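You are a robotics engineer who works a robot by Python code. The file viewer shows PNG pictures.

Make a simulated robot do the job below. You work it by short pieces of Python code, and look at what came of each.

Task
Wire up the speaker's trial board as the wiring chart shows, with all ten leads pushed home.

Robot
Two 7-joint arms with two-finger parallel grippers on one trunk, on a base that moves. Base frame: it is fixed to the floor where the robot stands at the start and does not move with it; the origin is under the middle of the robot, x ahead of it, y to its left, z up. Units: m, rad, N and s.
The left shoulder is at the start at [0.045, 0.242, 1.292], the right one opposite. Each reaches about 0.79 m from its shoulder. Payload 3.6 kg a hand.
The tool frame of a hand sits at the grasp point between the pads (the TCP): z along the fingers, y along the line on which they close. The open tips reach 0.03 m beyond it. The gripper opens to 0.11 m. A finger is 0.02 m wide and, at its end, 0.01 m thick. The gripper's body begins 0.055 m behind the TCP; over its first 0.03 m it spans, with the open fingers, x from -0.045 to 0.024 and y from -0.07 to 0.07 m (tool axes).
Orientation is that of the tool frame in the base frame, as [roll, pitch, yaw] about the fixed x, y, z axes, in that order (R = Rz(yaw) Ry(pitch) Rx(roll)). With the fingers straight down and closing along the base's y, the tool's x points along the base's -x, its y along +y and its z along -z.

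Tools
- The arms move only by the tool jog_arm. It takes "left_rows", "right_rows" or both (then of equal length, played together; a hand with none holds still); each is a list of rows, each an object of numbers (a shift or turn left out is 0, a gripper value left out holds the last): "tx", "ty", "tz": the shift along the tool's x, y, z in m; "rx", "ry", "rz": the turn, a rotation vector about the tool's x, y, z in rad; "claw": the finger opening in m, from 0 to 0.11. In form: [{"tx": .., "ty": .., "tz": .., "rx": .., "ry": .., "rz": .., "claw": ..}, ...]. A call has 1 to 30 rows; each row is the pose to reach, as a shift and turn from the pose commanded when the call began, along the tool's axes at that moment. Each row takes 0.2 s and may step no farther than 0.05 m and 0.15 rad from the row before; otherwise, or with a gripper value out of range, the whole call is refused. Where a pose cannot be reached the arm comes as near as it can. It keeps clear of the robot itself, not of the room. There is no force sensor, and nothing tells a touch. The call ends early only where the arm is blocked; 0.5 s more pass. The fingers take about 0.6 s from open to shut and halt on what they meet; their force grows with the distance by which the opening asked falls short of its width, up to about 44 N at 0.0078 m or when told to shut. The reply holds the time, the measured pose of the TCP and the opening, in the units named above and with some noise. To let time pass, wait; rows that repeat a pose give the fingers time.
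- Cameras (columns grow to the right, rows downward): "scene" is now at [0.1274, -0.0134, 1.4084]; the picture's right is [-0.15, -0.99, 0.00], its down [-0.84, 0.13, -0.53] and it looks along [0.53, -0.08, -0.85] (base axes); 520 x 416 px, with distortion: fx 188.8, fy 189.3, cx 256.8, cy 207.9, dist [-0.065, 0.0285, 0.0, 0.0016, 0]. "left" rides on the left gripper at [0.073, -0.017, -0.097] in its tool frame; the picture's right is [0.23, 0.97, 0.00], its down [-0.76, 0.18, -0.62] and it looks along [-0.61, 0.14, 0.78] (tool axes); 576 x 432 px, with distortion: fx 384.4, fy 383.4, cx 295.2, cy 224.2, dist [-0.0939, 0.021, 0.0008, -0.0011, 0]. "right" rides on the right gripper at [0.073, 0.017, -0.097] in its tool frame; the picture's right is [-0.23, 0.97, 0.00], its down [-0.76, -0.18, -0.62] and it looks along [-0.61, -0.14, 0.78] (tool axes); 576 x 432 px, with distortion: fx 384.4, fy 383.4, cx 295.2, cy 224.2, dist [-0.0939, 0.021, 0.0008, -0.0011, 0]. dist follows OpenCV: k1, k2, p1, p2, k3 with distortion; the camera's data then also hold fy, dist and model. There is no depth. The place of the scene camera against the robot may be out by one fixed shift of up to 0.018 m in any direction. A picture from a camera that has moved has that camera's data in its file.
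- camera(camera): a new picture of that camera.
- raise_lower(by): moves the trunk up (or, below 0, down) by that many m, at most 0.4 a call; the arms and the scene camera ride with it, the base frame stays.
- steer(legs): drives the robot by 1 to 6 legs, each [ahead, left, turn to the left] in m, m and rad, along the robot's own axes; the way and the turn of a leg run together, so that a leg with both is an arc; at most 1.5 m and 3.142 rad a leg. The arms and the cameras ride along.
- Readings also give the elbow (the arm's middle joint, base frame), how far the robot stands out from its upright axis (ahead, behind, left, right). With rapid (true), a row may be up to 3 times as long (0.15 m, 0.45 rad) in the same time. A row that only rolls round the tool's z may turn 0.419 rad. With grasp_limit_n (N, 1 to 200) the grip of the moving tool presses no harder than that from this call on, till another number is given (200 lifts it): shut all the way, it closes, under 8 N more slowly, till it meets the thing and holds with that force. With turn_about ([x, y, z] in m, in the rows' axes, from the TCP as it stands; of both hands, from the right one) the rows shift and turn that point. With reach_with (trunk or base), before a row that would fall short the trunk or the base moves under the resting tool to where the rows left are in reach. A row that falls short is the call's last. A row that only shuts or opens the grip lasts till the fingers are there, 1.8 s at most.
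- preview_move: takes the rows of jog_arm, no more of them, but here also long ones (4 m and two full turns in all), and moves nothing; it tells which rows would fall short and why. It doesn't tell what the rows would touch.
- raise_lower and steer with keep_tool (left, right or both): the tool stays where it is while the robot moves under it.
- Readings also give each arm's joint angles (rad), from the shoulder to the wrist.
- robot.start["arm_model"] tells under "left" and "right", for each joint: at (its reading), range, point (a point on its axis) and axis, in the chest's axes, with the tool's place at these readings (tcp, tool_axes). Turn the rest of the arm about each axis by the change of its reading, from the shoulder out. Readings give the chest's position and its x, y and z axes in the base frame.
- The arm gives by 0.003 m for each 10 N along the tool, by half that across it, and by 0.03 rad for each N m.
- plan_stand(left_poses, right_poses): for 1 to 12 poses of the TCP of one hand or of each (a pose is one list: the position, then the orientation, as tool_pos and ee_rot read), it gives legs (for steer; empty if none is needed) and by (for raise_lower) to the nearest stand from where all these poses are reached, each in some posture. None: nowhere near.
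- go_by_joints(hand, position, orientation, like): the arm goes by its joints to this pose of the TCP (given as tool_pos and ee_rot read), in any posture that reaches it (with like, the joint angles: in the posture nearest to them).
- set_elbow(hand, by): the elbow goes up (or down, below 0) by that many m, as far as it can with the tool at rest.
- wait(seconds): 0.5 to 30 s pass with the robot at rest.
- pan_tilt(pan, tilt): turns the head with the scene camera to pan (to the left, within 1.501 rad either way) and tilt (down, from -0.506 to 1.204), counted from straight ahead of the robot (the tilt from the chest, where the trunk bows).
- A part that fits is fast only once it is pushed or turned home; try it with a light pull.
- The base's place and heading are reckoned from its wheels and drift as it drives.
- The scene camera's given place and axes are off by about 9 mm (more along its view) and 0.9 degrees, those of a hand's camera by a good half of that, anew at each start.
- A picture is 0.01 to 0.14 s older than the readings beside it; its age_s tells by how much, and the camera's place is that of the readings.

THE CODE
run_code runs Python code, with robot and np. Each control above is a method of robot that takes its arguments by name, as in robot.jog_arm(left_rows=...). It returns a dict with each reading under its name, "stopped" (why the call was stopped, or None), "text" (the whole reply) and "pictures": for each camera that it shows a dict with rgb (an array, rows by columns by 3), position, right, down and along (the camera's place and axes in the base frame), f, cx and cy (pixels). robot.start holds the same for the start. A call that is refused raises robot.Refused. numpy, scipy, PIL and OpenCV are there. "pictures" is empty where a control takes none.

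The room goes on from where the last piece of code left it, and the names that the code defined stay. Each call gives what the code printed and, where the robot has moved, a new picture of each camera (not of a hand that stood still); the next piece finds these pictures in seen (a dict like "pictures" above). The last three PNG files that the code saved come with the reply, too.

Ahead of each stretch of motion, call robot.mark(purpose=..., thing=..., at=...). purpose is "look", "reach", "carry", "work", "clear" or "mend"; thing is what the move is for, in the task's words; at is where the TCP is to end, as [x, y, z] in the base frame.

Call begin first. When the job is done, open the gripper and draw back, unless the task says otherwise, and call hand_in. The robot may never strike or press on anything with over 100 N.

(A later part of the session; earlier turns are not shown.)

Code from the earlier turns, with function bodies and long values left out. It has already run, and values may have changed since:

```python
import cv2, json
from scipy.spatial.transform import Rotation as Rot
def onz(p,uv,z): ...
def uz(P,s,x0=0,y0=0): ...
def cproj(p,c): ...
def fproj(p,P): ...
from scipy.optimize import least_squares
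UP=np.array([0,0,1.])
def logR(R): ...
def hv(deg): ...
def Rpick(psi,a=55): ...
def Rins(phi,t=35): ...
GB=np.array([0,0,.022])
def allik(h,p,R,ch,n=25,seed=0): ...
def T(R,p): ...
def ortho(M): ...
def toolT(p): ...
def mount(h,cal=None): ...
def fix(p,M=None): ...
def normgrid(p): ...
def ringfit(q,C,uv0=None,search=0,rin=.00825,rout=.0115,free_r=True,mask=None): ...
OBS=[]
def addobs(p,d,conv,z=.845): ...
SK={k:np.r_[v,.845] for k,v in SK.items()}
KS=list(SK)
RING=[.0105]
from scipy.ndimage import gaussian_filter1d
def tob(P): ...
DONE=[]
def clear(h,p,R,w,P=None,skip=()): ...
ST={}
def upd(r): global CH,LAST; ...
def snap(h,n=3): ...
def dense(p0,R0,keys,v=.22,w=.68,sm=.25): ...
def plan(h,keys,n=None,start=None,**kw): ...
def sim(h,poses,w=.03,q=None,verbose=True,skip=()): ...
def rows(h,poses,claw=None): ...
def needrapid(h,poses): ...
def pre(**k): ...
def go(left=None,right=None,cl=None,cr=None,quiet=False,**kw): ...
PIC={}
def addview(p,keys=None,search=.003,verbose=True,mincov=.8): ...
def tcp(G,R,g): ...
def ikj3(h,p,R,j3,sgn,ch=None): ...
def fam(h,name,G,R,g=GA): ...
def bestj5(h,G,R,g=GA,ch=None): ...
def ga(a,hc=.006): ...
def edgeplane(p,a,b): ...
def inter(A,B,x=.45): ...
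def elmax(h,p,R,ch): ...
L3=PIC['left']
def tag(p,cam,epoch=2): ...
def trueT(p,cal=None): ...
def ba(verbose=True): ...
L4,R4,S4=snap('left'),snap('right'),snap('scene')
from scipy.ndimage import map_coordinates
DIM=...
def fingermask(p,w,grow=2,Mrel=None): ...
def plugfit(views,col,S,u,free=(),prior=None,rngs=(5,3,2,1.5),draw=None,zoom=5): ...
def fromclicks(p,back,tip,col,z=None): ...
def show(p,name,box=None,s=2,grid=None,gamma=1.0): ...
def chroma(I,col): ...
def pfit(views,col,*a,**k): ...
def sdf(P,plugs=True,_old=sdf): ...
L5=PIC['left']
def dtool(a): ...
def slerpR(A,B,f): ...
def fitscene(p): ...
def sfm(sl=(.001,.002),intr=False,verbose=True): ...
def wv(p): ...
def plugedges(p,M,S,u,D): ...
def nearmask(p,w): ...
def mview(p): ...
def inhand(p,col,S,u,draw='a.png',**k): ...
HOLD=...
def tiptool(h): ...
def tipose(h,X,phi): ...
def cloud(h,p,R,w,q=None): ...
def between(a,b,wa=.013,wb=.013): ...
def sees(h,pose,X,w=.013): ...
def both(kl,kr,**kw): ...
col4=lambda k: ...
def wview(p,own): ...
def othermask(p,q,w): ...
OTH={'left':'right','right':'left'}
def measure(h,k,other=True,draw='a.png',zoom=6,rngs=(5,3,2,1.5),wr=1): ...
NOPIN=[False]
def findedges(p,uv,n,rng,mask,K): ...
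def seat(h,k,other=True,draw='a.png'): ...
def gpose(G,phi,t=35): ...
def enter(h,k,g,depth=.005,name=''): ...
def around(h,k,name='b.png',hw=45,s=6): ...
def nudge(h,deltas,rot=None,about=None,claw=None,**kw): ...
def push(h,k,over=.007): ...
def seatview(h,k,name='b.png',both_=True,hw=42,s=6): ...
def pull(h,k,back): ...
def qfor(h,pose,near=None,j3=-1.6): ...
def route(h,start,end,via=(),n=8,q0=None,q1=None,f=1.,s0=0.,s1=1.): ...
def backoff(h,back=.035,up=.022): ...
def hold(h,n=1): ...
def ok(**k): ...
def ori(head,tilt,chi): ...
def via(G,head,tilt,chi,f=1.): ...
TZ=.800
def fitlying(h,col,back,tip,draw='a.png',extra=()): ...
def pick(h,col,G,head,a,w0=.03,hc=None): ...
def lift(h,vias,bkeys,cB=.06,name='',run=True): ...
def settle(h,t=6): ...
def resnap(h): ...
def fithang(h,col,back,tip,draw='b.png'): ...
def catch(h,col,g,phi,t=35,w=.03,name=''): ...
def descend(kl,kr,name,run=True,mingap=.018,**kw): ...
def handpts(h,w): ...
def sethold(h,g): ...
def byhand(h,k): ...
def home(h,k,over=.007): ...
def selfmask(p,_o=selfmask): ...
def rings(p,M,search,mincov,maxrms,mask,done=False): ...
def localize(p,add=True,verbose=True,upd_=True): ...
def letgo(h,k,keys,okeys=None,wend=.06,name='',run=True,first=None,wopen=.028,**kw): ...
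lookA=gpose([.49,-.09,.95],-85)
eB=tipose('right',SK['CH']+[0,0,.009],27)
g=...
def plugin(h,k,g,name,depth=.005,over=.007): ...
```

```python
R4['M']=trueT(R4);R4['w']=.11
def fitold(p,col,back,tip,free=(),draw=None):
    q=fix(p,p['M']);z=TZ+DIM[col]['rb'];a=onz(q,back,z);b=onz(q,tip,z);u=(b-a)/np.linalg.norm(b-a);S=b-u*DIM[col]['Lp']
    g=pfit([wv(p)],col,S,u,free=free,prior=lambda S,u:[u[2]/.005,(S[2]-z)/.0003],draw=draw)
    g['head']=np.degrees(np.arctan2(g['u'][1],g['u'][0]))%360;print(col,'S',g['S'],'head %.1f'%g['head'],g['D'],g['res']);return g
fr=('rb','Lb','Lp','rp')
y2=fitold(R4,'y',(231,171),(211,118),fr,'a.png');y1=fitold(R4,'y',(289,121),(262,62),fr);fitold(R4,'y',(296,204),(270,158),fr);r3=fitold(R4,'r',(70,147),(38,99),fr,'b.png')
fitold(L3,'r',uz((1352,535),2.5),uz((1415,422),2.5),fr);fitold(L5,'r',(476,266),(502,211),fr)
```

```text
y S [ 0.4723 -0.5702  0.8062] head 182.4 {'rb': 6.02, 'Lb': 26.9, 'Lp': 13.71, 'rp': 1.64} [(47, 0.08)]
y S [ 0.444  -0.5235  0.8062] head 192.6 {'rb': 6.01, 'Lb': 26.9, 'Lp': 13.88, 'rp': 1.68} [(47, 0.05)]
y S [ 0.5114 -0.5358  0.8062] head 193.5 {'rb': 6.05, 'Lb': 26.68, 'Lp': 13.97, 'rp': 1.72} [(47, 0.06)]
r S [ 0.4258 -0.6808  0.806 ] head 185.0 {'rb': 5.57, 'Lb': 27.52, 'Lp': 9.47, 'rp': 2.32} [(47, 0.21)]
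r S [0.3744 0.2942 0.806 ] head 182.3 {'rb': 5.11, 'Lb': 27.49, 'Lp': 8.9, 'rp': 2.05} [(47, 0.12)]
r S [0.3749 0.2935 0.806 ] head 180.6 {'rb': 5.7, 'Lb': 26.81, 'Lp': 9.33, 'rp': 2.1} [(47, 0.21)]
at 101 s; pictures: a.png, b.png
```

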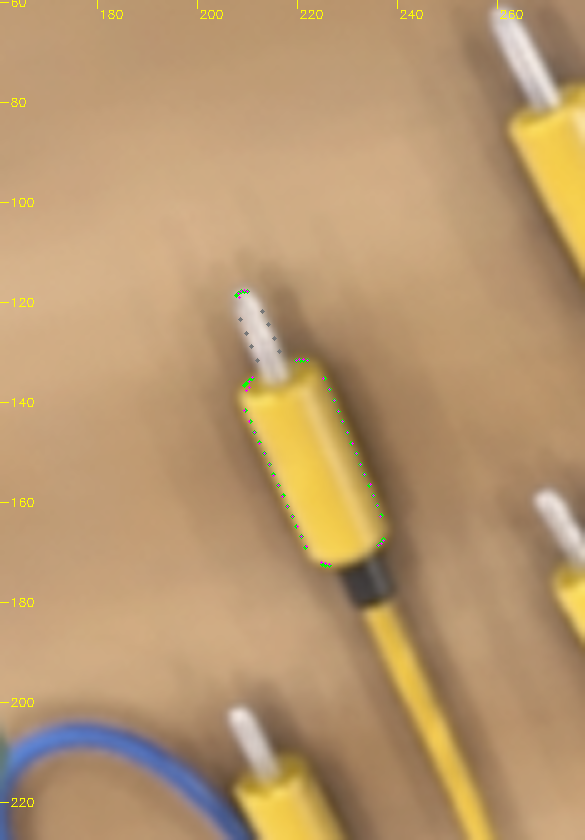

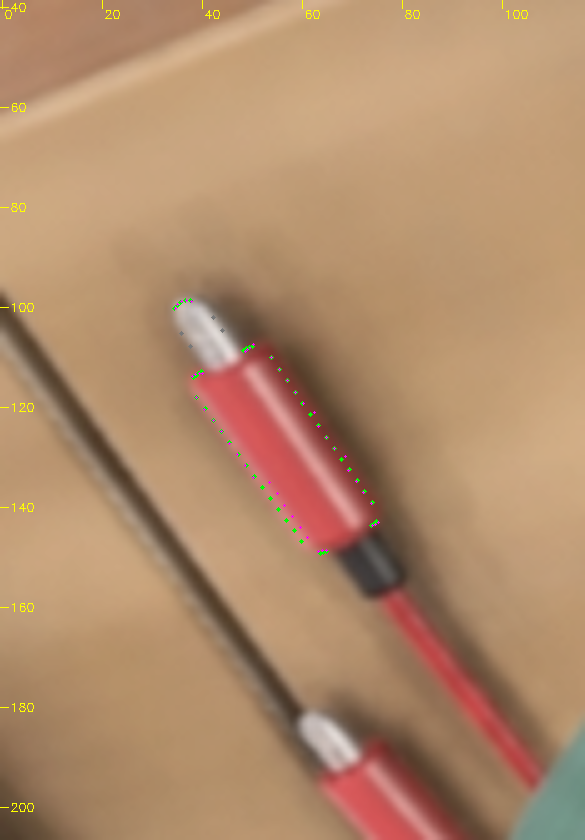

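```python
DIM['y'].update(rb=.00605,Lb=.027,Lp=.014,rp=.00172);DIM['r'].update(rb=.0058,Lb=.0272,Lp=.0095,rp=.0026)
def prepose(G,head,a,aq,back=.01,up=.05): R=Rpick(head,aq);return (tcp(np.array(G)-back*hv(head)+up*UP,R,ga(a)),R)
G=np.array([.4918,-.5694,.806]);preA=prepose(G,190,50,38)
keys=[backoff('right',.04,.025),via([.425,-.24,.96],27,20,-153),via([.44,-.35,1.01],20,5,-160),via([.485,-.53,.96],190,20,-168),preA+(.7,)]
letgo('right','CH',keys,wend=.028,name='right hand lets go of crossover HIGH, on to the yellow signal lead',v=.22,sm=.22,run=False)
a=plan('right',keys,v=.22,sm=.22);q=sim('right',a,verbose=False);sim('right',plan('right',[(tcp(G,Rpick(190,50),ga(50)),Rpick(190,50))],start=a[-1]),q=q,skip=('table',));
```

```text
right n 20 err 0.0001 dq 0.22 margin 0.22 q [ 1.48  0.74 -1.74  1.47  2.6  -2.25  1.38] el [ 0.41 -0.71  1.13] {'finger': (0.0082, 'C', 0), 'body': (0.0431, 'plugCL', 0), 'cam': (0.0733, 'C', 0), 'wrist': (0.0836, 'plugCL', 0), 'arm': (0.116, 'plugCL', 0)}
hands min gap (0.067, 0) max grip distance 0.484
preview: right hand would fall short: row 6, 7, 8, 9, 10 (row 6: the arm would meet the robot's body; short by 0.007 m and 0.017 rad; another posture of the arm reaches the last pose; with reach_with the robot looks for a place from which the rows are in reach)
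right n 7 err 0.0001 dq 0.10 margin 0.13 q [ 1.38  0.57 -1.82  1.13  2.73 -2.37  1.3 ] el [ 0.43 -0.67  1.09] {'finger': (0.1063, 'M', 4), 'body': (0.0739, 'O', 6), 'cam': (0.1251, 'O', 6), 'wrist': (0.0825, 'O', 6), 'arm': (0.084, 'O', 6)}
at 101 s; pictures: scene
```

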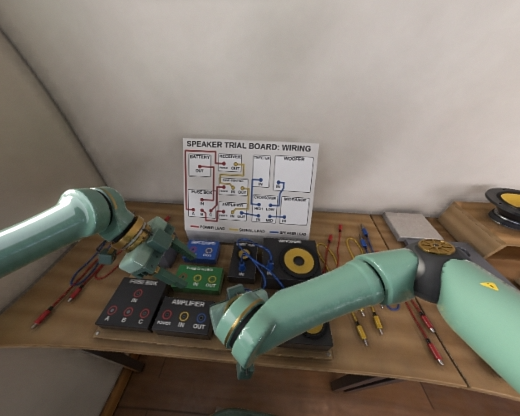

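```python
def gnow(h): return ST[h]['p']+ST[h]['R']@GB
keys=[via(gnow('right')-.025*hv(27)+.025*UP,27,27,-153,.6),via([.44,-.235,.97],27,14,-153),via([.45,-.35,1.015],20,3,-160),via([.485,-.53,.96],190,20,-168),preA+(.7,)]
if letgo('right','CH',keys,wend=.028,name='right hand lets go of crossover HIGH, on to the yellow signal lead',v=.22,sm=.22):
    S9=snap('scene');show(S9,'s.png',(150,190,370,350),6,10,.7)
    def refit(h,col,g,draw='a.png'):
        p=PIC[h];z=TZ+DIM[col]['rb'];g=pfit([wv(p)],col,g['S'],g['u'],prior=lambda S,u:[u[2]/.01,(S[2]-z)/.001],draw=draw,rngs=(8,5,3,2,1.5))
        g['head']=np.degrees(np.arctan2(g['u'][1],g['u'][0]))%360;g['G']=g['S']-.0195*g['u'];print('S',g['S'],'G',g['G'],'head %.1f'%g['head'],g['res']);return g
    g=refit('right','y',y2)
```

```text
right n 20 err 0.0000 dq 0.23 margin 0.27 q [ 1.49  0.74 -1.76  1.47  2.59 -2.24  1.36] el [ 0.41 -0.71  1.13] {'finger': (0.0082, 'C', 0), 'body': (0.0431, 'plugCL', 0), 'cam': (0.0733, 'C', 0), 'wrist': (0.0836, 'plugCL', 0), 'arm': (0.116, 'plugCL', 0)}
hands min gap (0.067, 0) max grip distance 0.484
right t 105.7 p [ 0.5116 -0.5649  0.8789] err mm [-0.7  0.9 -0.9] rot mrad [ 4.5 -3.9 -2.8] w 0.028 q [ 1.49  0.75 -1.76  1.48  2.58 -2.22  1.36] el [ 0.41 -0.71  1.13] rd [-1.1 -2.6 -1. ]
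["right joints allow a turn about the tool's z of: [2.094, -4.887]"]
right loc [] [0. 0. 0. 0. 0. 0.] px []
S [ 0.4722 -0.57    0.8072] G [ 0.4917 -0.5691  0.8072] head 182.8 [(47, 0.15)]
at 106 s; pictures: scene, right, s.png, a.png
```

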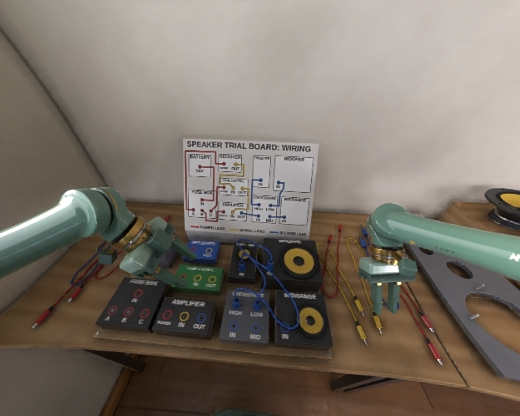

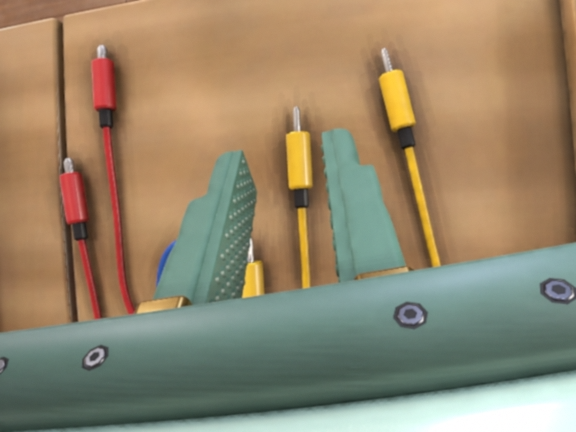

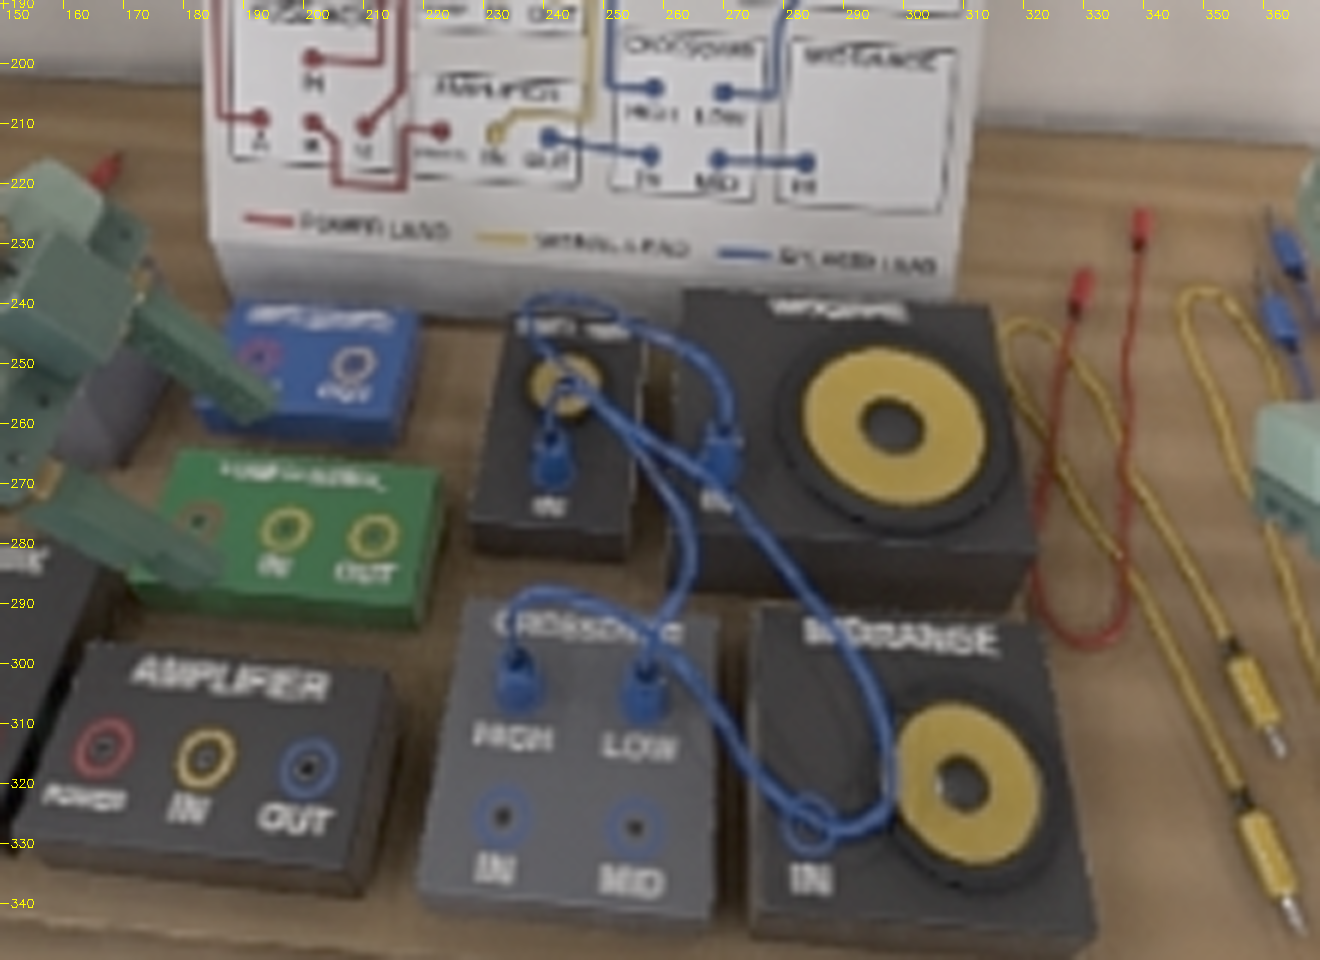

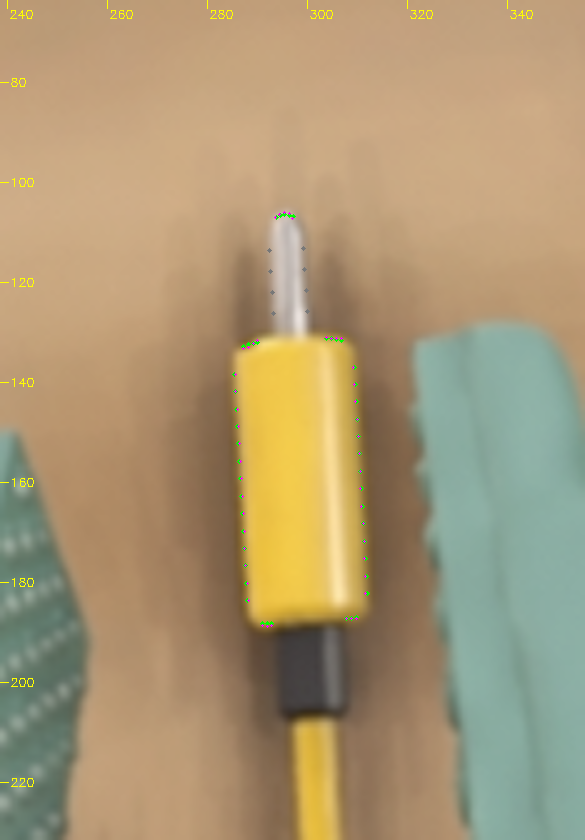

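```python
robot.mark(purpose='reach',thing='yellow signal lead (receiver OUT to tone control IN)',at=tcp(g['G'],Rpick(188,51),ga(51)).tolist())
pick('right','y',[.4917,-.5691,.8066],188,51,w0=.026);
```

```text
right n 7 err 0.0001 dq 0.12 margin 0.09 q [ 1.39  0.56 -1.86  1.1   2.77 -2.36  1.29] el [ 0.43 -0.66  1.1 ] {'finger': (0.1097, 'M', 2), 'body': (0.0771, 'O', 6), 'cam': (0.1266, 'O', 6), 'wrist': (0.086, 'O', 6), 'arm': (0.0872, 'chart', 6)}
right t 107.8 p [ 0.5068 -0.567   0.8278] err mm [-0.7 -0.1 -0.2] rot mrad [2.3 3.5 3.6] w 0.0099 q [ 1.39  0.56 -1.87  1.11  2.77 -2.35  1.28] el [ 0.43 -0.66  1.1 ] rd [-1.1 -1.4  0.2]
["right joints allow a turn about the tool's z of: [1.92, -4.712]"]
{'S': array([0.0054, 0.0004, 0.0397]), 'u': array([0.6299, 0.0005, 0.7767]), 'D': {}, 'sd': array([0.25, 0.12, 0.54]), 'res': [(30, 0.32)], 'tip': array([0.0143, 0.0004, 0.0506]), 'ang': 39.0}
planned [0.0056 0.     0.041 ]
at 108 s; pictures: scene, right, a.png
```

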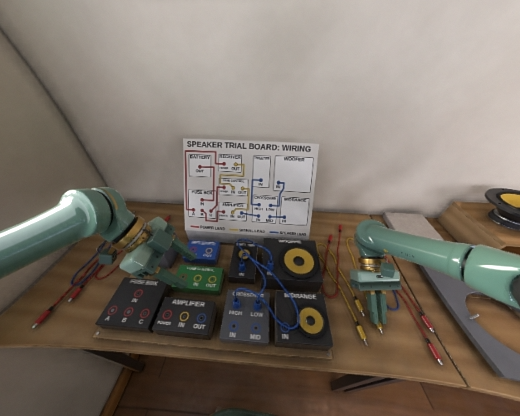

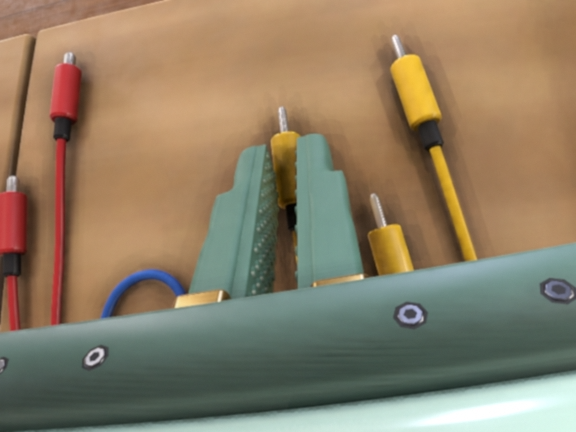

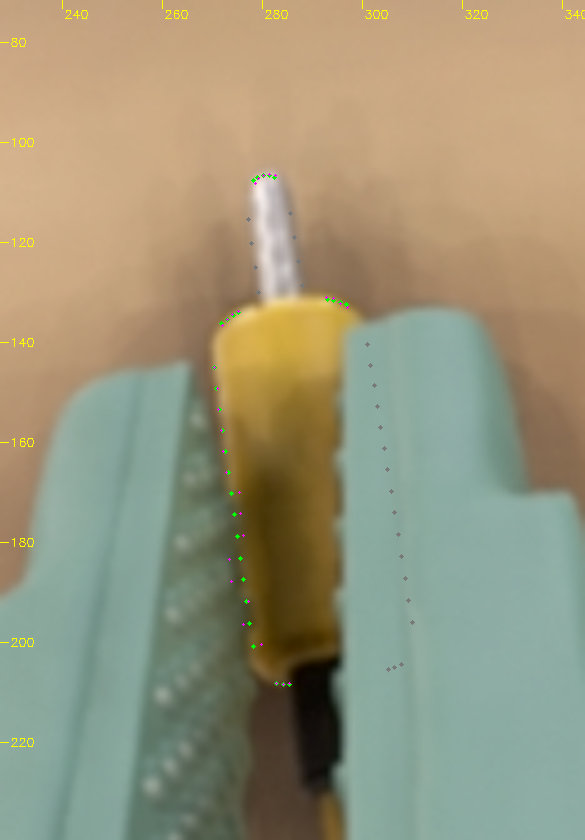

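```python
vias=[via([.50,-.57,.90],188,30,-172),via([.52,-.57,1.08],10,10,-175),via([.52,-.56,1.25],5,36,-175),via([.525,-.55,1.40],10,43,-170,.9),via([.53,-.15,1.42],25,41,-155,.8)]
wB=gpose(np.array([.575,-.125,1.015])-.095*hv(-60),-60)
lift('right',vias,[wB],name='yellow signal lead (receiver OUT to tone control IN)')
settle('left',7)
```

```text
right n 30 err 0.0001 dq 0.17 margin 0.09 q [ 2.52 -0.15 -1.19  1.04  2.32 -2.09  1.6 ] el [ 0.37 -0.45  1.42] {'finger': (0.1163, 'M', 0), 'body': (0.0771, 'O', 0), 'cam': (0.1272, 'O', 0), 'wrist': (0.0861, 'O', 0), 'arm': (0.0875, 'chart', 0)}
left n 30 err 0.0001 dq 0.10 margin 0.27 q [ 0.84  1.25 -0.59  2.24  1.99 -1.45  0.21] el [0.26 0.25 1.12] {'finger': (0.0863, 'A', 0), 'body': (0.1277, 'B', 0), 'cam': (0.1439, 'B', 0), 'wrist': (0.163, 'B', 0), 'arm': (0.0543, 'sill', 29)}
hands min gap (0.24, 29) max grip distance 0.618
left t 114.2 p [ 0.5193 -0.0299  1.0346] err mm [-1.9  1.9  1.6] rot mrad [-0.4 -0.4  0.6] w 0.0604 q [ 0.85  1.26 -0.6   2.25  2.   -1.45  0.22] el [0.26 0.25 1.12] rd [-0.1 -0.3  0.3]
right t 114.2 p [ 0.5173 -0.155   1.4363] err mm [ 0.4  1.1 -0.3] rot mrad [-0.8 -4.5 -6.1] w 0.0104 q [ 2.53 -0.16 -1.2   1.03  2.32 -2.08  1.6 ] el [ 0.37 -0.45  1.42] rd [-1.3  0.2  0.1]
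["left joints allow a turn about the tool's z of: [3.84, -2.793]", "right joints allow a turn about the tool's z of: [1.745, -5.061]"]
left loc ['RO', 'CM', 'TW', 'WO'] [ 1.2 -0.1  0.2  0.3  0.3  0.3] px [0.02 0.03 0.19 1.08]
at 123 s; pictures: scene, right, left, b.png
```

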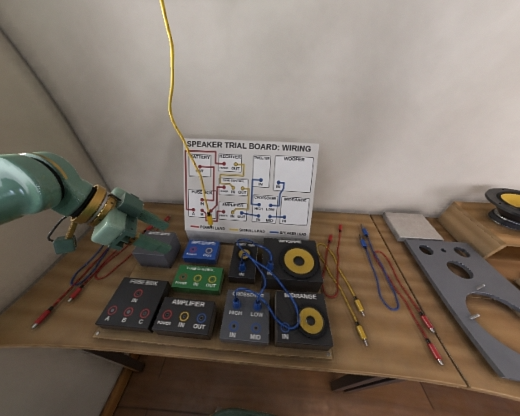

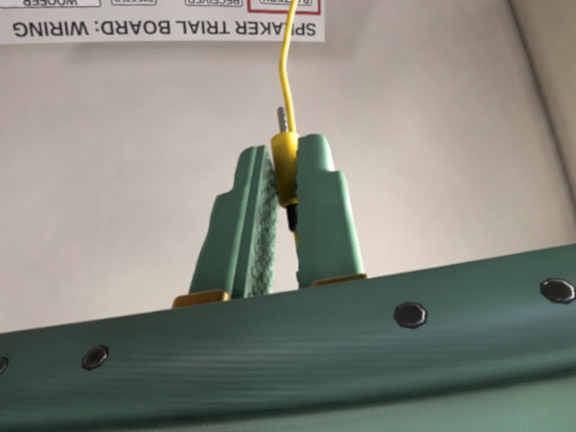

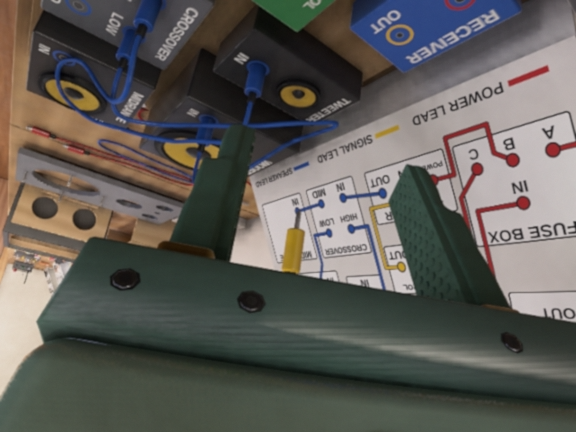

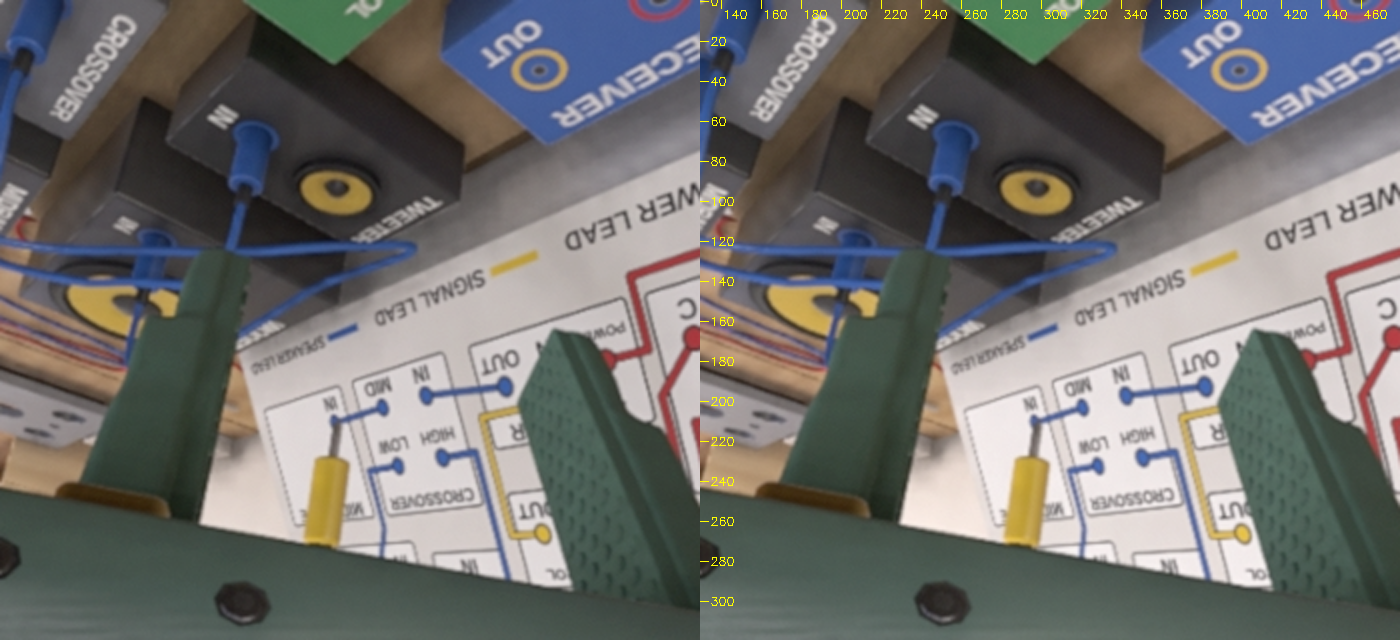

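```python
def fithang2(h,col,back,tip,draw='b.png'):
    g=fithang(h,col,back,tip,draw=None);Sx=snap('scene',2);fitscene(Sx);q=fix(Sx);p=PIC[h]
    # slide along the hand camera's ray to where the scene picture shows the plug's colour
    o=p['M'][:3,3];C=g['S']-g['u']*.0135;v=(C-o)/np.linalg.norm(C-o);ds=np.arange(-.02,.0201,.001);ch=gaussian_filter1d(gaussian_filter1d(chroma(Sx['rgb'].astype(float),col),1.5,axis=0),1.5,axis=1)
    uv=fproj(q,C+ds[:,None]*v);sc=map_coordinates(ch,[uv[:,1],uv[:,0]],order=1);d=ds[sc.argmax()];print('slide',d,sc.max().round(2))
    g=pfit([wv(p),wv(Sx)],col,g['S']+d*v,g['u'],prior=lambda S,u:u[:2]/.06,draw=draw,rngs=(3,2,1.5));print('hang S',g['S'],'u',g['u'],g['res'],g['sd']);return g
g=fithang2('left','y',(289.5,272),(298,209))
```

```text
hang S [ 0.5894 -0.1324  1.0077] u [-0.1366  0.1529 -0.9788] [(41, 0.22)] [1.3  1.61 0.68]
scene 15 [ 8.1 -4.5  0.2  1.6  9.4 -8.7] 0.02515122633880651
slide -0.00799999999999999 0.84
hang S [ 0.5853 -0.1276  1.0101] u [-0.0551  0.0507 -0.9972] [(40, 0.51), (47, 0.56)] [0.24 0.27 0.13]
at 123 s; pictures: b.png
```

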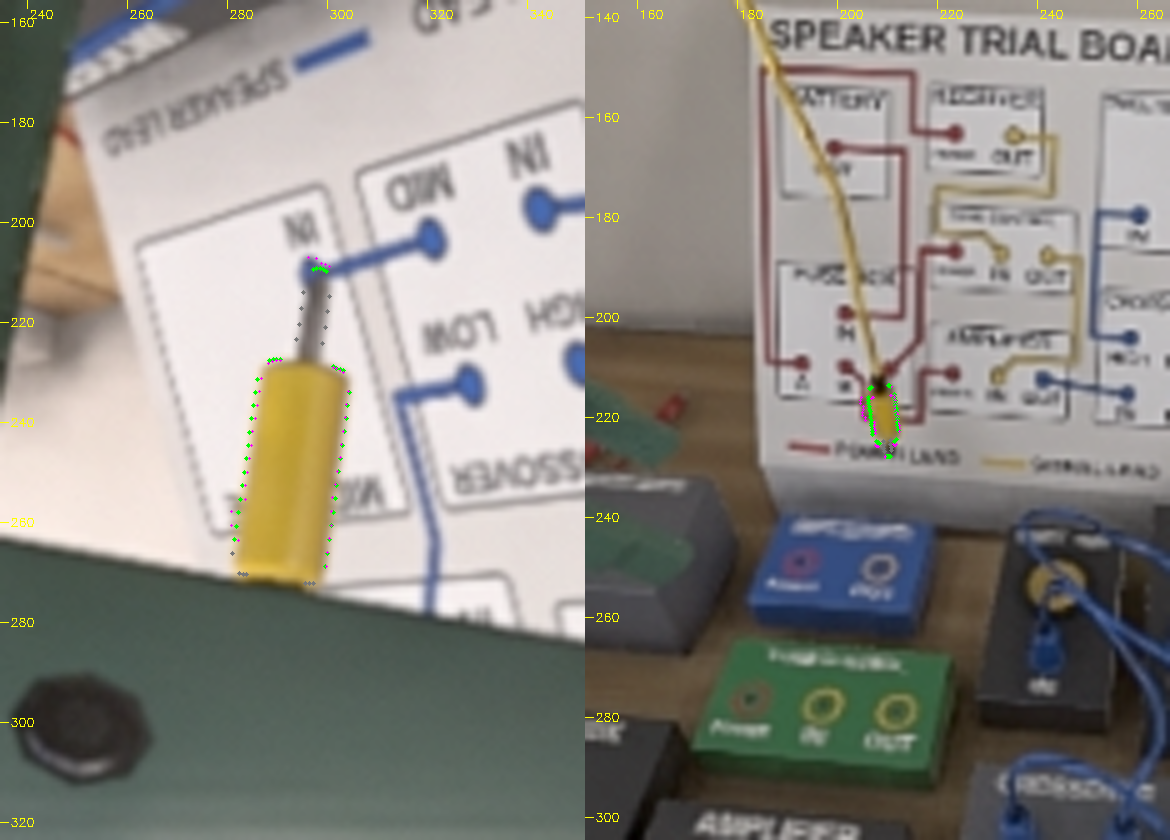

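```python
g['S']=g['S']+[-.0003,.0005,0]
catch('left','y',g,-60,w=.028,name='hanging plug of the yellow signal lead');
resnap('right');gA=inhand(PIC['right'],'y',HOLD['right']['S'],HOLD['right']['u'],draw='b.png')
eB=tipose('left',SK['RO']+[0,0,.009],-55);eA=tipose('right',SK['TI']+[-.008,0,.05],48)
print(sees('right',eA,col4('RO')))
kl=[tipose('left',SK['RO']+[.0,.012,.09],-55)+(.35,),eB+(.3,)]
kr=[tipose('right',SK['TI']+[-.03,-.07,.30],40),tipose('right',SK['TI']+[-.015,-.01,.12],48)+(.8,),eA+(.5,)]
descend(kl,kr,'',run=False)
```

```text
left n 9 err 0.0001 dq 0.07 margin 0.27 q [ 1.16  0.84 -0.82  2.05  1.94 -1.74  0.52] el [0.37 0.18 1.09] {'finger': (0.1331, 'B', 0), 'body': (0.1857, 'B', 0), 'cam': (0.2031, 'B', 5), 'wrist': (0.2268, 'B', 0), 'arm': (0.0541, 'sill', 0)}
left t 125.6 p [ 0.5802 -0.1171  1.046 ] err mm [-0.1  0.5 -1.1] rot mrad [ 0.6 -0.  -0.8] w 0.0103 q [ 1.16  0.84 -0.81  2.05  1.94 -1.74  0.52] el [0.37 0.18 1.09] rd [ 0.1 -2.1  0.9]
["left joints allow a turn about the tool's z of: [4.014, -2.618]"]
left loc [] [0. 0. 0. 0. 0. 0.] px []
expected [ 0.01   -0.0004  0.0362] [ 0.5963 -0.0093  0.8027]
{'S': array([ 0.0102, -0.0004,  0.0355]), 'u': array([ 0.5758, -0.0021,  0.8176]), 'D': {}, 'sd': array([0.32, 0.2 , 0.77]), 'res': [(30, 0.43)], 'tip': array([ 0.0182, -0.0004,  0.0469]), 'ang': 35.2}
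{'S': array([0.0048, 0.0003, 0.0411]), 'u': array([0.6494, 0.0002, 0.7604]), 'D': {}, 'sd': array([0.23, 0.11, 0.49]), 'res': [(26, 0.14)], 'tip': array([0.0139, 0.0003, 0.0518]), 'ang': 40.5}
[([171, 116], 'ok'), ([172, 133], 'ok'), ([175, 190], 'ok'), ([179, 238], 'ok')]
left n 19 err 0.0001 dq 0.04 margin 0.46 q [ 0.76  0.82 -0.72  1.84  1.56 -1.38  0.11] el [0.32 0.18 1.02] {'finger': (0.0311, 'R', 18), 'body': (0.0552, 'B', 18), 'cam': (0.0495, 'B', 18), 'wrist': (0.0835, 'B', 18), 'arm': (0.107, 'B', 18)}
right n 19 err 0.0001 dq 0.17 margin 0.25 q [ 1.46 -0.06 -1.67  1.74  1.1  -1.4   1.51] el [ 0.47 -0.47  1.11] {'finger': (0.0684, 'A', 18), 'body': (0.0956, 'plugCH', 18), 'cam': (0.0818, 'plugCH', 18), 'wrist': (0.1172, 'plugCH', 18), 'arm': (0.1419, 'plugCH', 18)}
hands min gap (0.015, 17) max grip distance 0.395
at 126 s; pictures: scene, left, a.png, b.png
```

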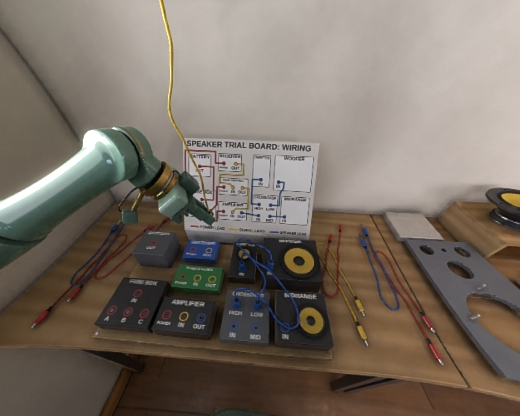

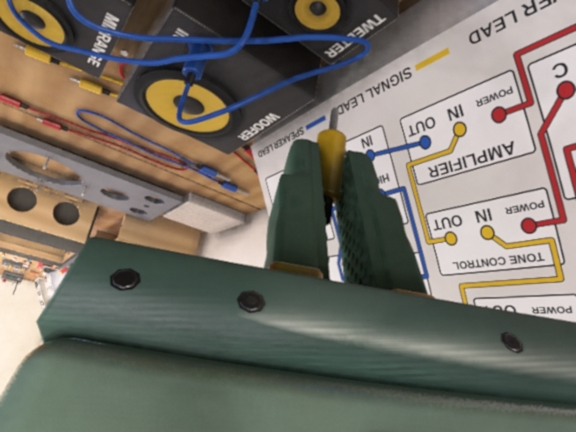

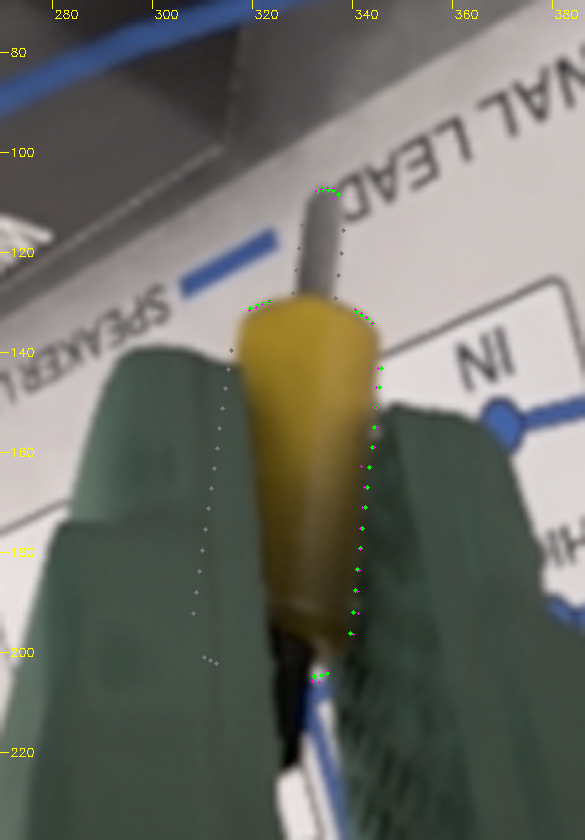

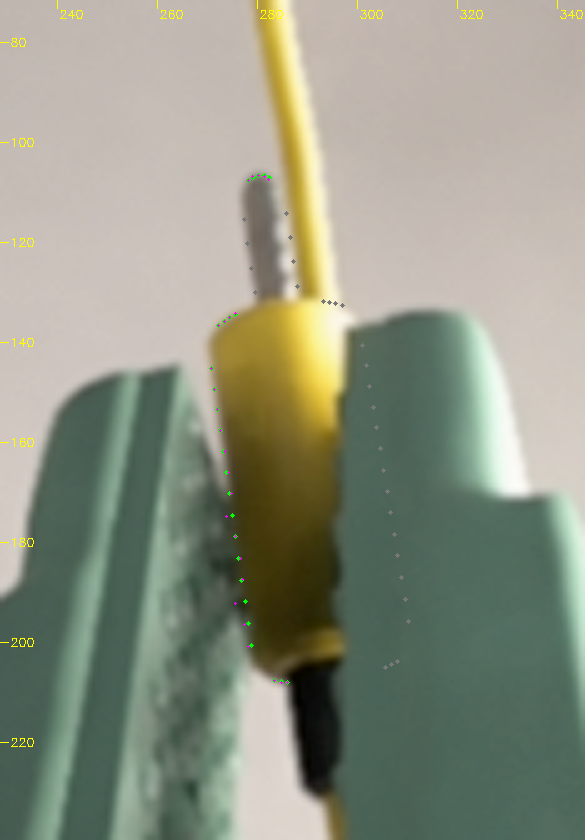

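```python
HOLD['right'].update(S=np.array([.0052,0,.0402]),u=dtool(90-40))
eB=tipose('left',SK['RO']+[0,0,.009],-62)
for off_,ph in [((-.01,-.01),-10),((-.01,-.02),-5),((-.015,-.03),0),((-.015,-.01),25),((-.015,0),35),((-.02,.0),20)]:
    eA=tipose('right',SK['TI']+[*off_,.05],ph);print(off_,ph,sees('right',eA,col4('RO')));between([eB],[eA])
```

```text
(-0.01, -0.01) -10 [([337, 104], 'ok'), ([340, 120], 'ok'), ([350, 172], 'hid'), ([359, 216], 'hid')]
hands min gap (0.022, 0) max grip distance 0.122
(-0.01, -0.02) -5 [([338, 105], 'ok'), ([341, 120], 'ok'), ([352, 172], 'hid'), ([360, 216], 'hid')]
hands min gap (0.029, 0) max grip distance 0.123
(-0.015, -0.03) 0 [([340, 109], 'ok'), ([343, 125], 'ok'), ([353, 175], 'hid'), ([361, 218], 'hid')]
hands min gap (0.039, 0) max grip distance 0.130
(-0.015, -0.01) 25 [([245, 125], 'ok'), ([247, 140], 'ok'), ([253, 191], 'hid'), ([259, 234], 'hid')]
hands min gap (0.032, 0) max grip distance 0.127
(-0.015, 0) 35 [([203, 124], 'ok'), ([205, 140], 'ok'), ([210, 193], 'hid'), ([214, 238], 'hid')]
hands min gap (0.029, 0) max grip distance 0.126
(-0.02, 0.0) 20 [([244, 128], 'ok'), ([246, 143], 'hid'), ([253, 194], 'hid'), ([258, 236], 'hid')]
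hands min gap (0.032, 0) max grip distance 0.131
at 126 s; pictures: none, as the robot has not moved
```

```python
eA=tipose('right',SK['TI']+[-.012,-.04,.05],0);print(sees('right',eA,col4('RO')))
kl=[tipose('left',SK['RO']+[.0,.015,.09],-62)+(.35,),eB+(.3,)]
kr=[tipose('right',SK['TI']+[-.02,-.08,.30],10),tipose('right',SK['TI']+[-.015,-.05,.12],0)+(.8,),eA+(.5,)]
descend(kl,kr,'yellow signal lead to receiver OUT and tone control IN')
g=measure('left','RO')
```

```text
[([354, 104], 'ok'), ([357, 120], 'ok'), ([368, 171], 'ok'), ([377, 214], 'ok')]
left n 19 err 0.0001 dq 0.06 margin 0.46 q [ 0.77  0.8  -0.7   1.78  1.67 -1.43 -0.05] el [0.32 0.17 1.02] {'finger': (0.0311, 'R', 18), 'body': (0.0564, 'B', 18), 'cam': (0.044, 'B', 18), 'wrist': (0.0825, 'B', 18), 'arm': (0.104, 'B', 18)}
right n 19 err 0.0001 dq 0.15 margin 0.02 q [ 1.78 -0.38 -1.94  1.61  1.56 -1.83  2.7 ] el [ 0.45 -0.38  1.2 ] {'finger': (0.0694, 'A', 18), 'body': (0.0891, 'plugCH', 18), 'cam': (0.1013, 'A', 18), 'wrist': (0.1397, 'plugCH', 18), 'arm': (0.1692, 'A', 18)}
hands min gap (0.043, 15) max grip distance 0.395
left t 129.9 p [ 0.6178 -0.0749  0.9002] err mm [-0.8 -0.6 -0.2] rot mrad [-1.2  2.5  8.3] w 0.0103 q [ 0.77  0.8  -0.7   1.78  1.66 -1.44 -0.04] el [0.32 0.17 1.02] rd [-0.  -0.4  0.5]
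right t 129.9 p [ 0.4926 -0.123   0.9433] err mm [-1.4 -0.9  0.7] rot mrad [-4.1  3.8  7.4] w 0.0104 q [ 1.72 -0.36 -1.9   1.62  1.54 -1.9   2.69] el [ 0.45 -0.39  1.18] rd [-1.2 -0.2 -0.3]
["left joints allow a turn about the tool's z of: [2.967, -2.967]", "right joints allow a turn about the tool's z of: [0.175, -5.585]"]
left loc ['TO', 'RP', 'RO', 'TW'] [ 1.7  0.1  0.5  1.   0.5 -0.5] px [0.02 0.04 0.07 0.24]
right loc ['TI', 'TO', 'RP', 'RO', 'TW'] [ 0.3  0.2 -0.2 -1.4 -0.5 -0.6] px [0.08 0.07 0.02 0.08 0.07]
left RO tip off mm [0.1  0.18 7.75] tilt deg [-5.5  8. ] in hand [10.  -0.1 37.8] 44.8 -0.8 res [(28, 0.25), (10, 1.11)] sd [0.23 0.22 0.19]
at 130 s; pictures: scene, right, left, a.png
```

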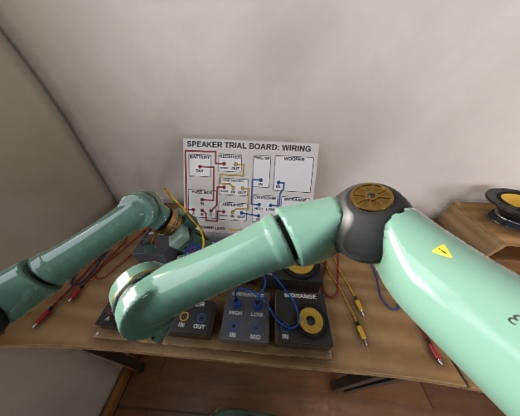

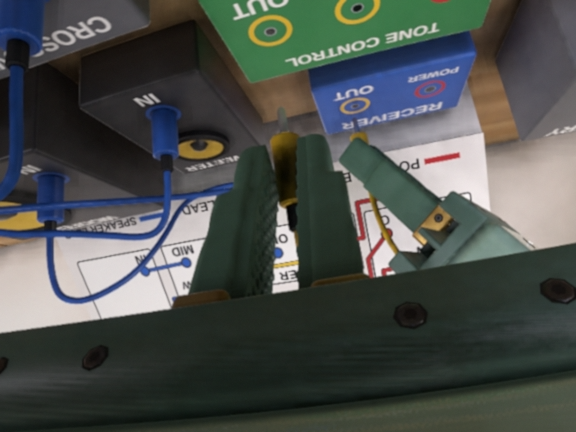

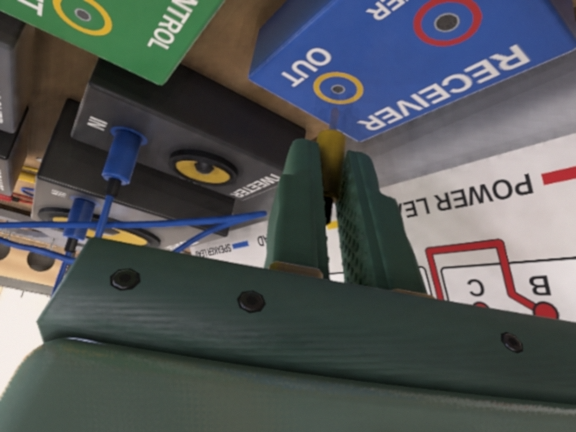

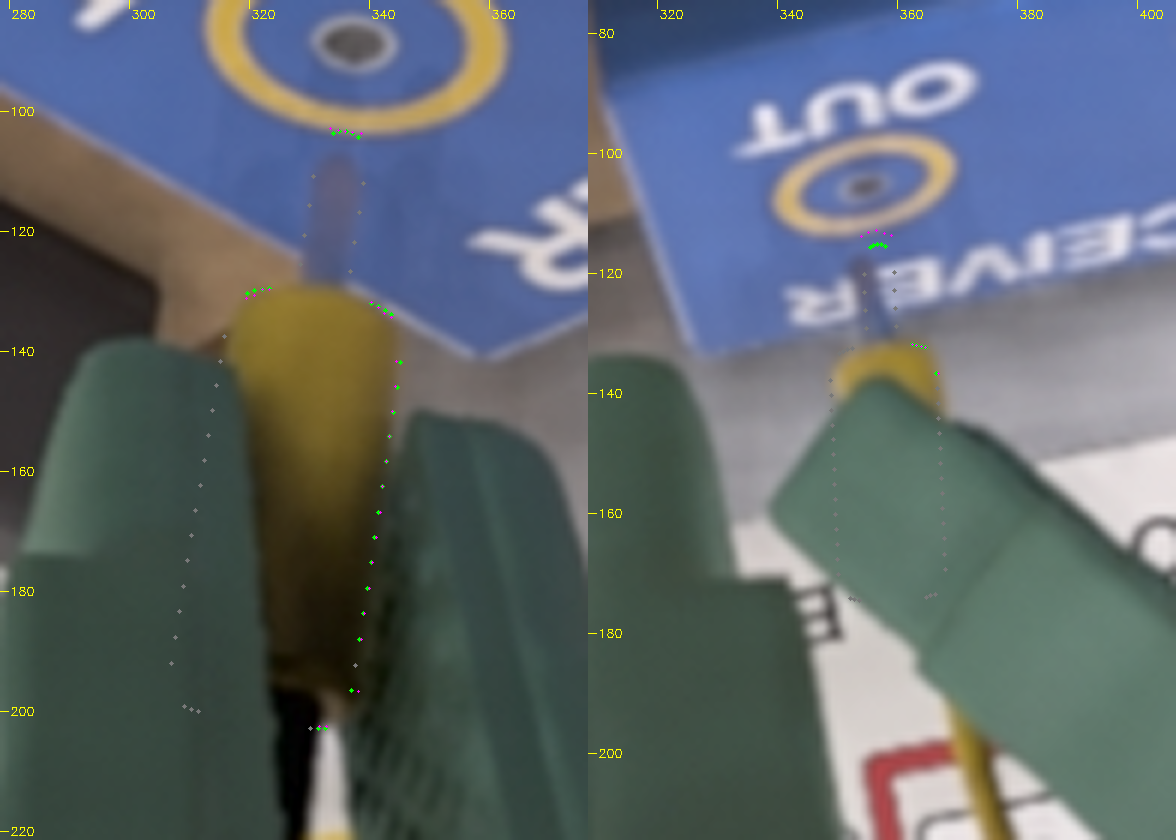

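```python
def ringmask(p,k):
    m=np.zeros(p['rgb'].shape[:2],np.uint8);an=np.linspace(0,6.283,40);M=p['M']
    for r in(.0076,.009,.0106):
        cv2.polylines(m,[(cproj(p,(SK[k]+r*np.c_[np.cos(an),np.sin(an),0*an]-M[:3,3])@M[:3,:3])).round().astype(np.int32)],True,1,3)
    return m>0
_fe2=findedges
def findedges(p,uv,n,rng,mask,K):
    e,w=_fe2(p,uv,n,rng,mask,K)
    if 'rm' in p:
        H,W=p['rm'].shape;w=w*~(p['rm'][np.clip(e[:,1].round().astype(int),0,H-1),np.clip(e[:,0].round().astype(int),0,W-1)]&((K==1)|(K==3)))
    return e,w
def measure(h,k,other=True,draw='a.png',zoom=6,rngs=(4,2.5,2,1.5),tips=None):
    p=PIC[h];q=PIC[OTH[h]];H=HOLD[h];Tt=p['Tt'];R,t=Tt[:3,:3],Tt[:3,3];V=[wview(p,True)];p['rm']=ringmask(p,k);D=DIM[H['col']]
    if other: V.append((q,q['M'],fingermask(q,q['w'])|othermask(q,p,p['w'])));q['rm']=ringmask(q,k)
    S0,u0=R@H['S']+t,R@H['u']
    def pr(S,u):
        o=np.r_[(S-t)@R[:,1]/.0006,u@R[:,1]/.008,(S-S0)/.0015,(u-u0)/.025]
        for (pp_,M,_),uv in zip(V,tips or []):
            if uv is not None: o=np.r_[o,(cproj(pp_,(S+u*(D['Lp']-D['rp'])-M[:3,3])@M[:3,:3])-uv)/.35]
        return o
    g=pfit(V,H['col'],S0,u0,prior=pr,draw=draw,zoom=zoom,rngs=rngs)
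    g['St']=R.T@(g['S']-t);g['ut']=R.T@g['u'];g['off']=g['tip']-SK[k]
    print(h,k,'tip off mm',(g['off']*1e3).round(2),'tilt deg',np.degrees(g['u'][:2]).round(1),'in hand',(g['St']*1e3).round(1),np.degrees(np.arctan2(g['ut'][0],g['ut'][2])).round(1),np.degrees(g['ut'][1]).round(1),'res',g['res'],'sd',g['sd'])
    return g
g=measure('left','RO',zoom=8)
```

```text
left RO tip off mm [ 1.36 -1.97  8.26] tilt deg [-0.3  0.4] in hand [ 9.4 -0.3 37.3] 35.6 0.1 res [(30, 0.14), (10, 0.07)] sd [0.18 0.16 0.14]
at 130 s; pictures: a.png
```

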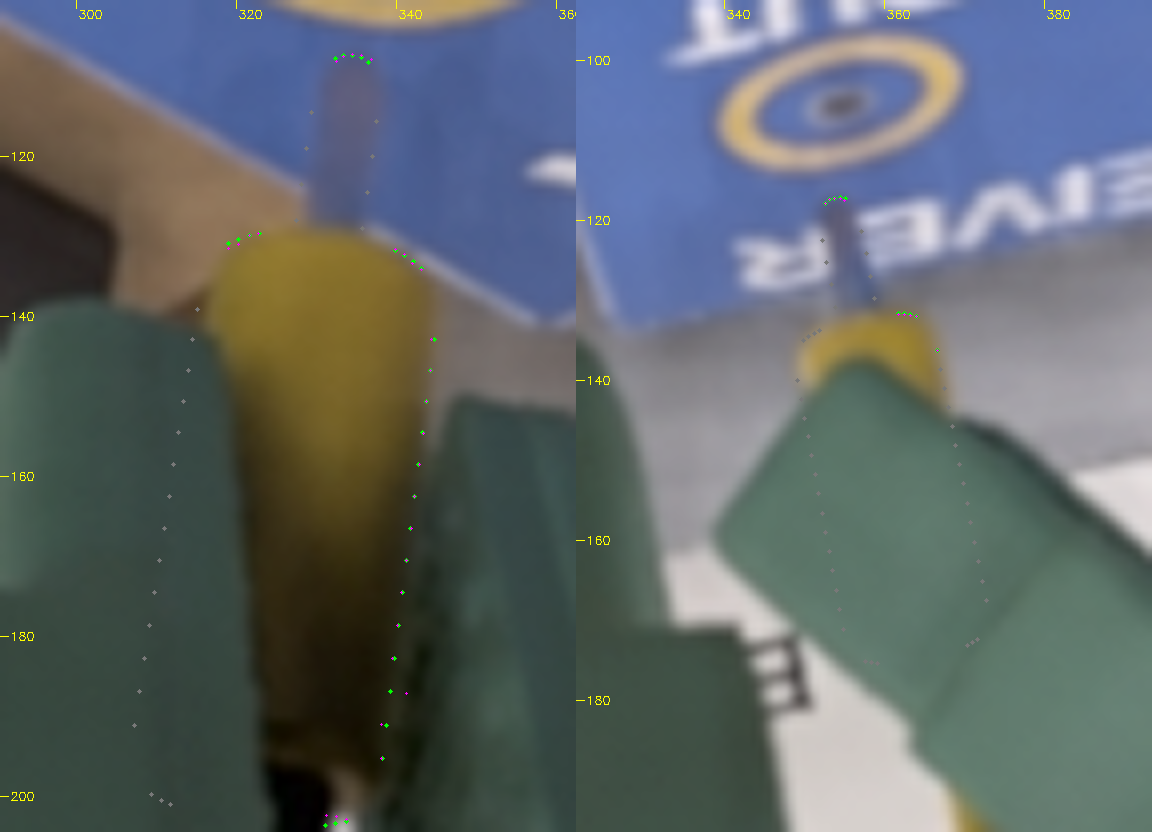

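```python
plugin('left','RO',g,'yellow plug into receiver OUT',depth=.004)
```

```text
["left joints allow a turn about the tool's z of: [2.793, -2.967]"]
left t 131.2 moved [ -1.69   2.2  -11.78] asked [ -1.36   1.97 -12.26] rot [-2.9  0.7 -1.1] w 0.0103 rings 4
tip by hand [-0.41  0.06 -3.49]
depth -3.5 slip 0.5
["left joints allow a turn about the tool's z of: [2.793, -3.142]"]
left t 132.3 moved [ -0.33  -0.08 -10.13] asked [  0.     0.   -17.51] rot [-0.1 -6.7 -1.2] w 0.0103 rings 3
shoulder by hand [-0.42 -0.08  0.43]
["left joints allow a turn about the tool's z of: [2.793, -3.142]"]
left t 132.9 moved [ 0.42 -0.19  0.17] asked [0.   0.   8.73] rot [ 4.7  7.9 -1.5] w 0.0103 rings 4
shoulder by hand [-0.3  -0.11  0.49]
at 133 s; pictures: scene, left, b.png
```

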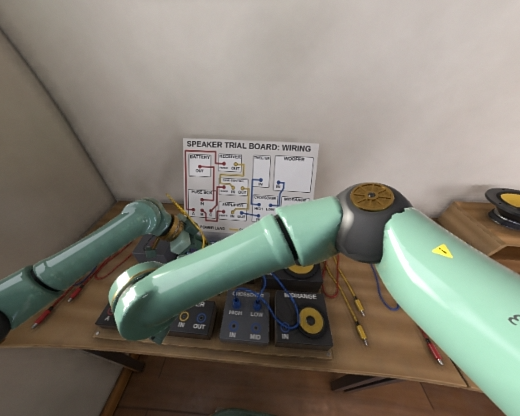

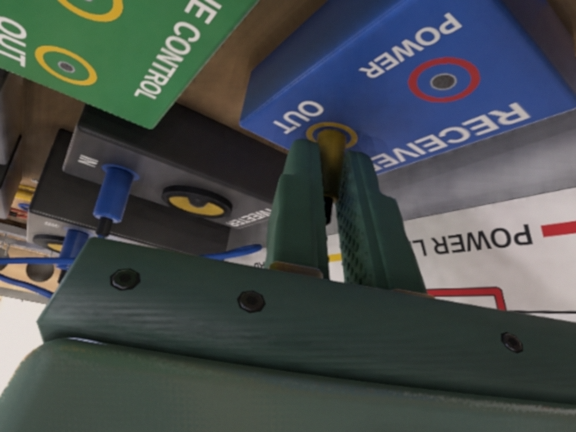

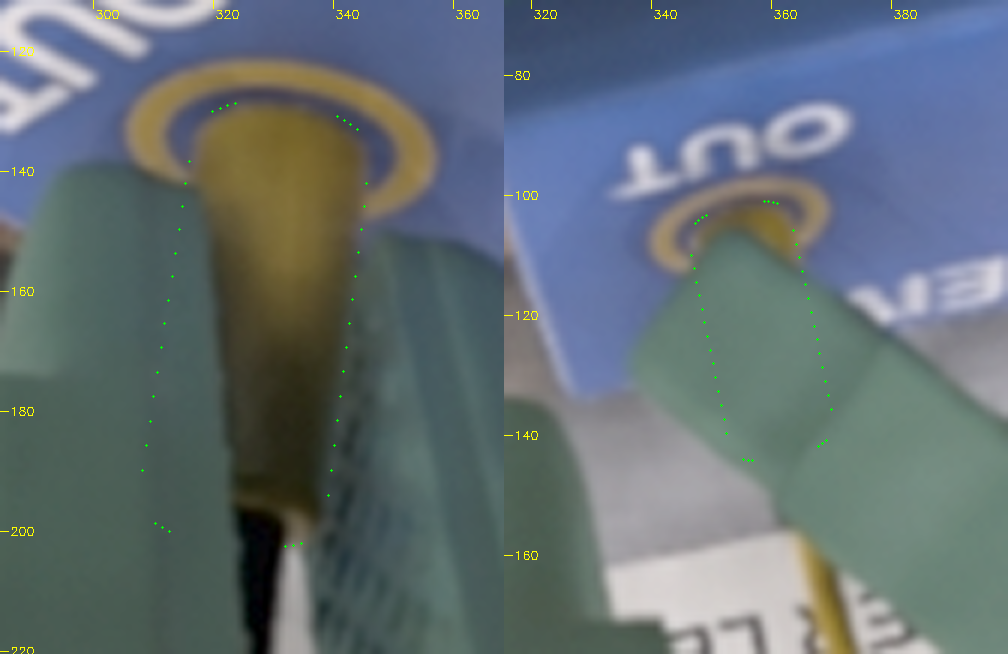

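```python
nudge('left',[-UP*.005,-UP*.009,-UP*.0113]);print(byhand('left','RO')*1e3);Pa=PIC['left']
nudge('left',[UP*.005,UP*.0102]);print(byhand('left','RO')*1e3);resnap('right');seatview('left','RO')
```

```text
["left joints allow a turn about the tool's z of: [2.793, -3.142]"]
left t 133.8 moved [-0.42  0.32 -0.25] asked [  0.    0.  -11.3] rot [-8.1 -9.   2.2] w 0.0103 rings 3
[-0.3636 -0.0695  0.3972]
["left joints allow a turn about the tool's z of: [2.793, -2.967]"]
left t 134.5 moved [ 0.53 -0.56  0.08] asked [ 0.   0.  10.2] rot [ 9.7  9.4 -3. ] w 0.0103 rings 3
[-0.2136 -0.296   0.2965]
at 135 s; pictures: scene, b.png
```

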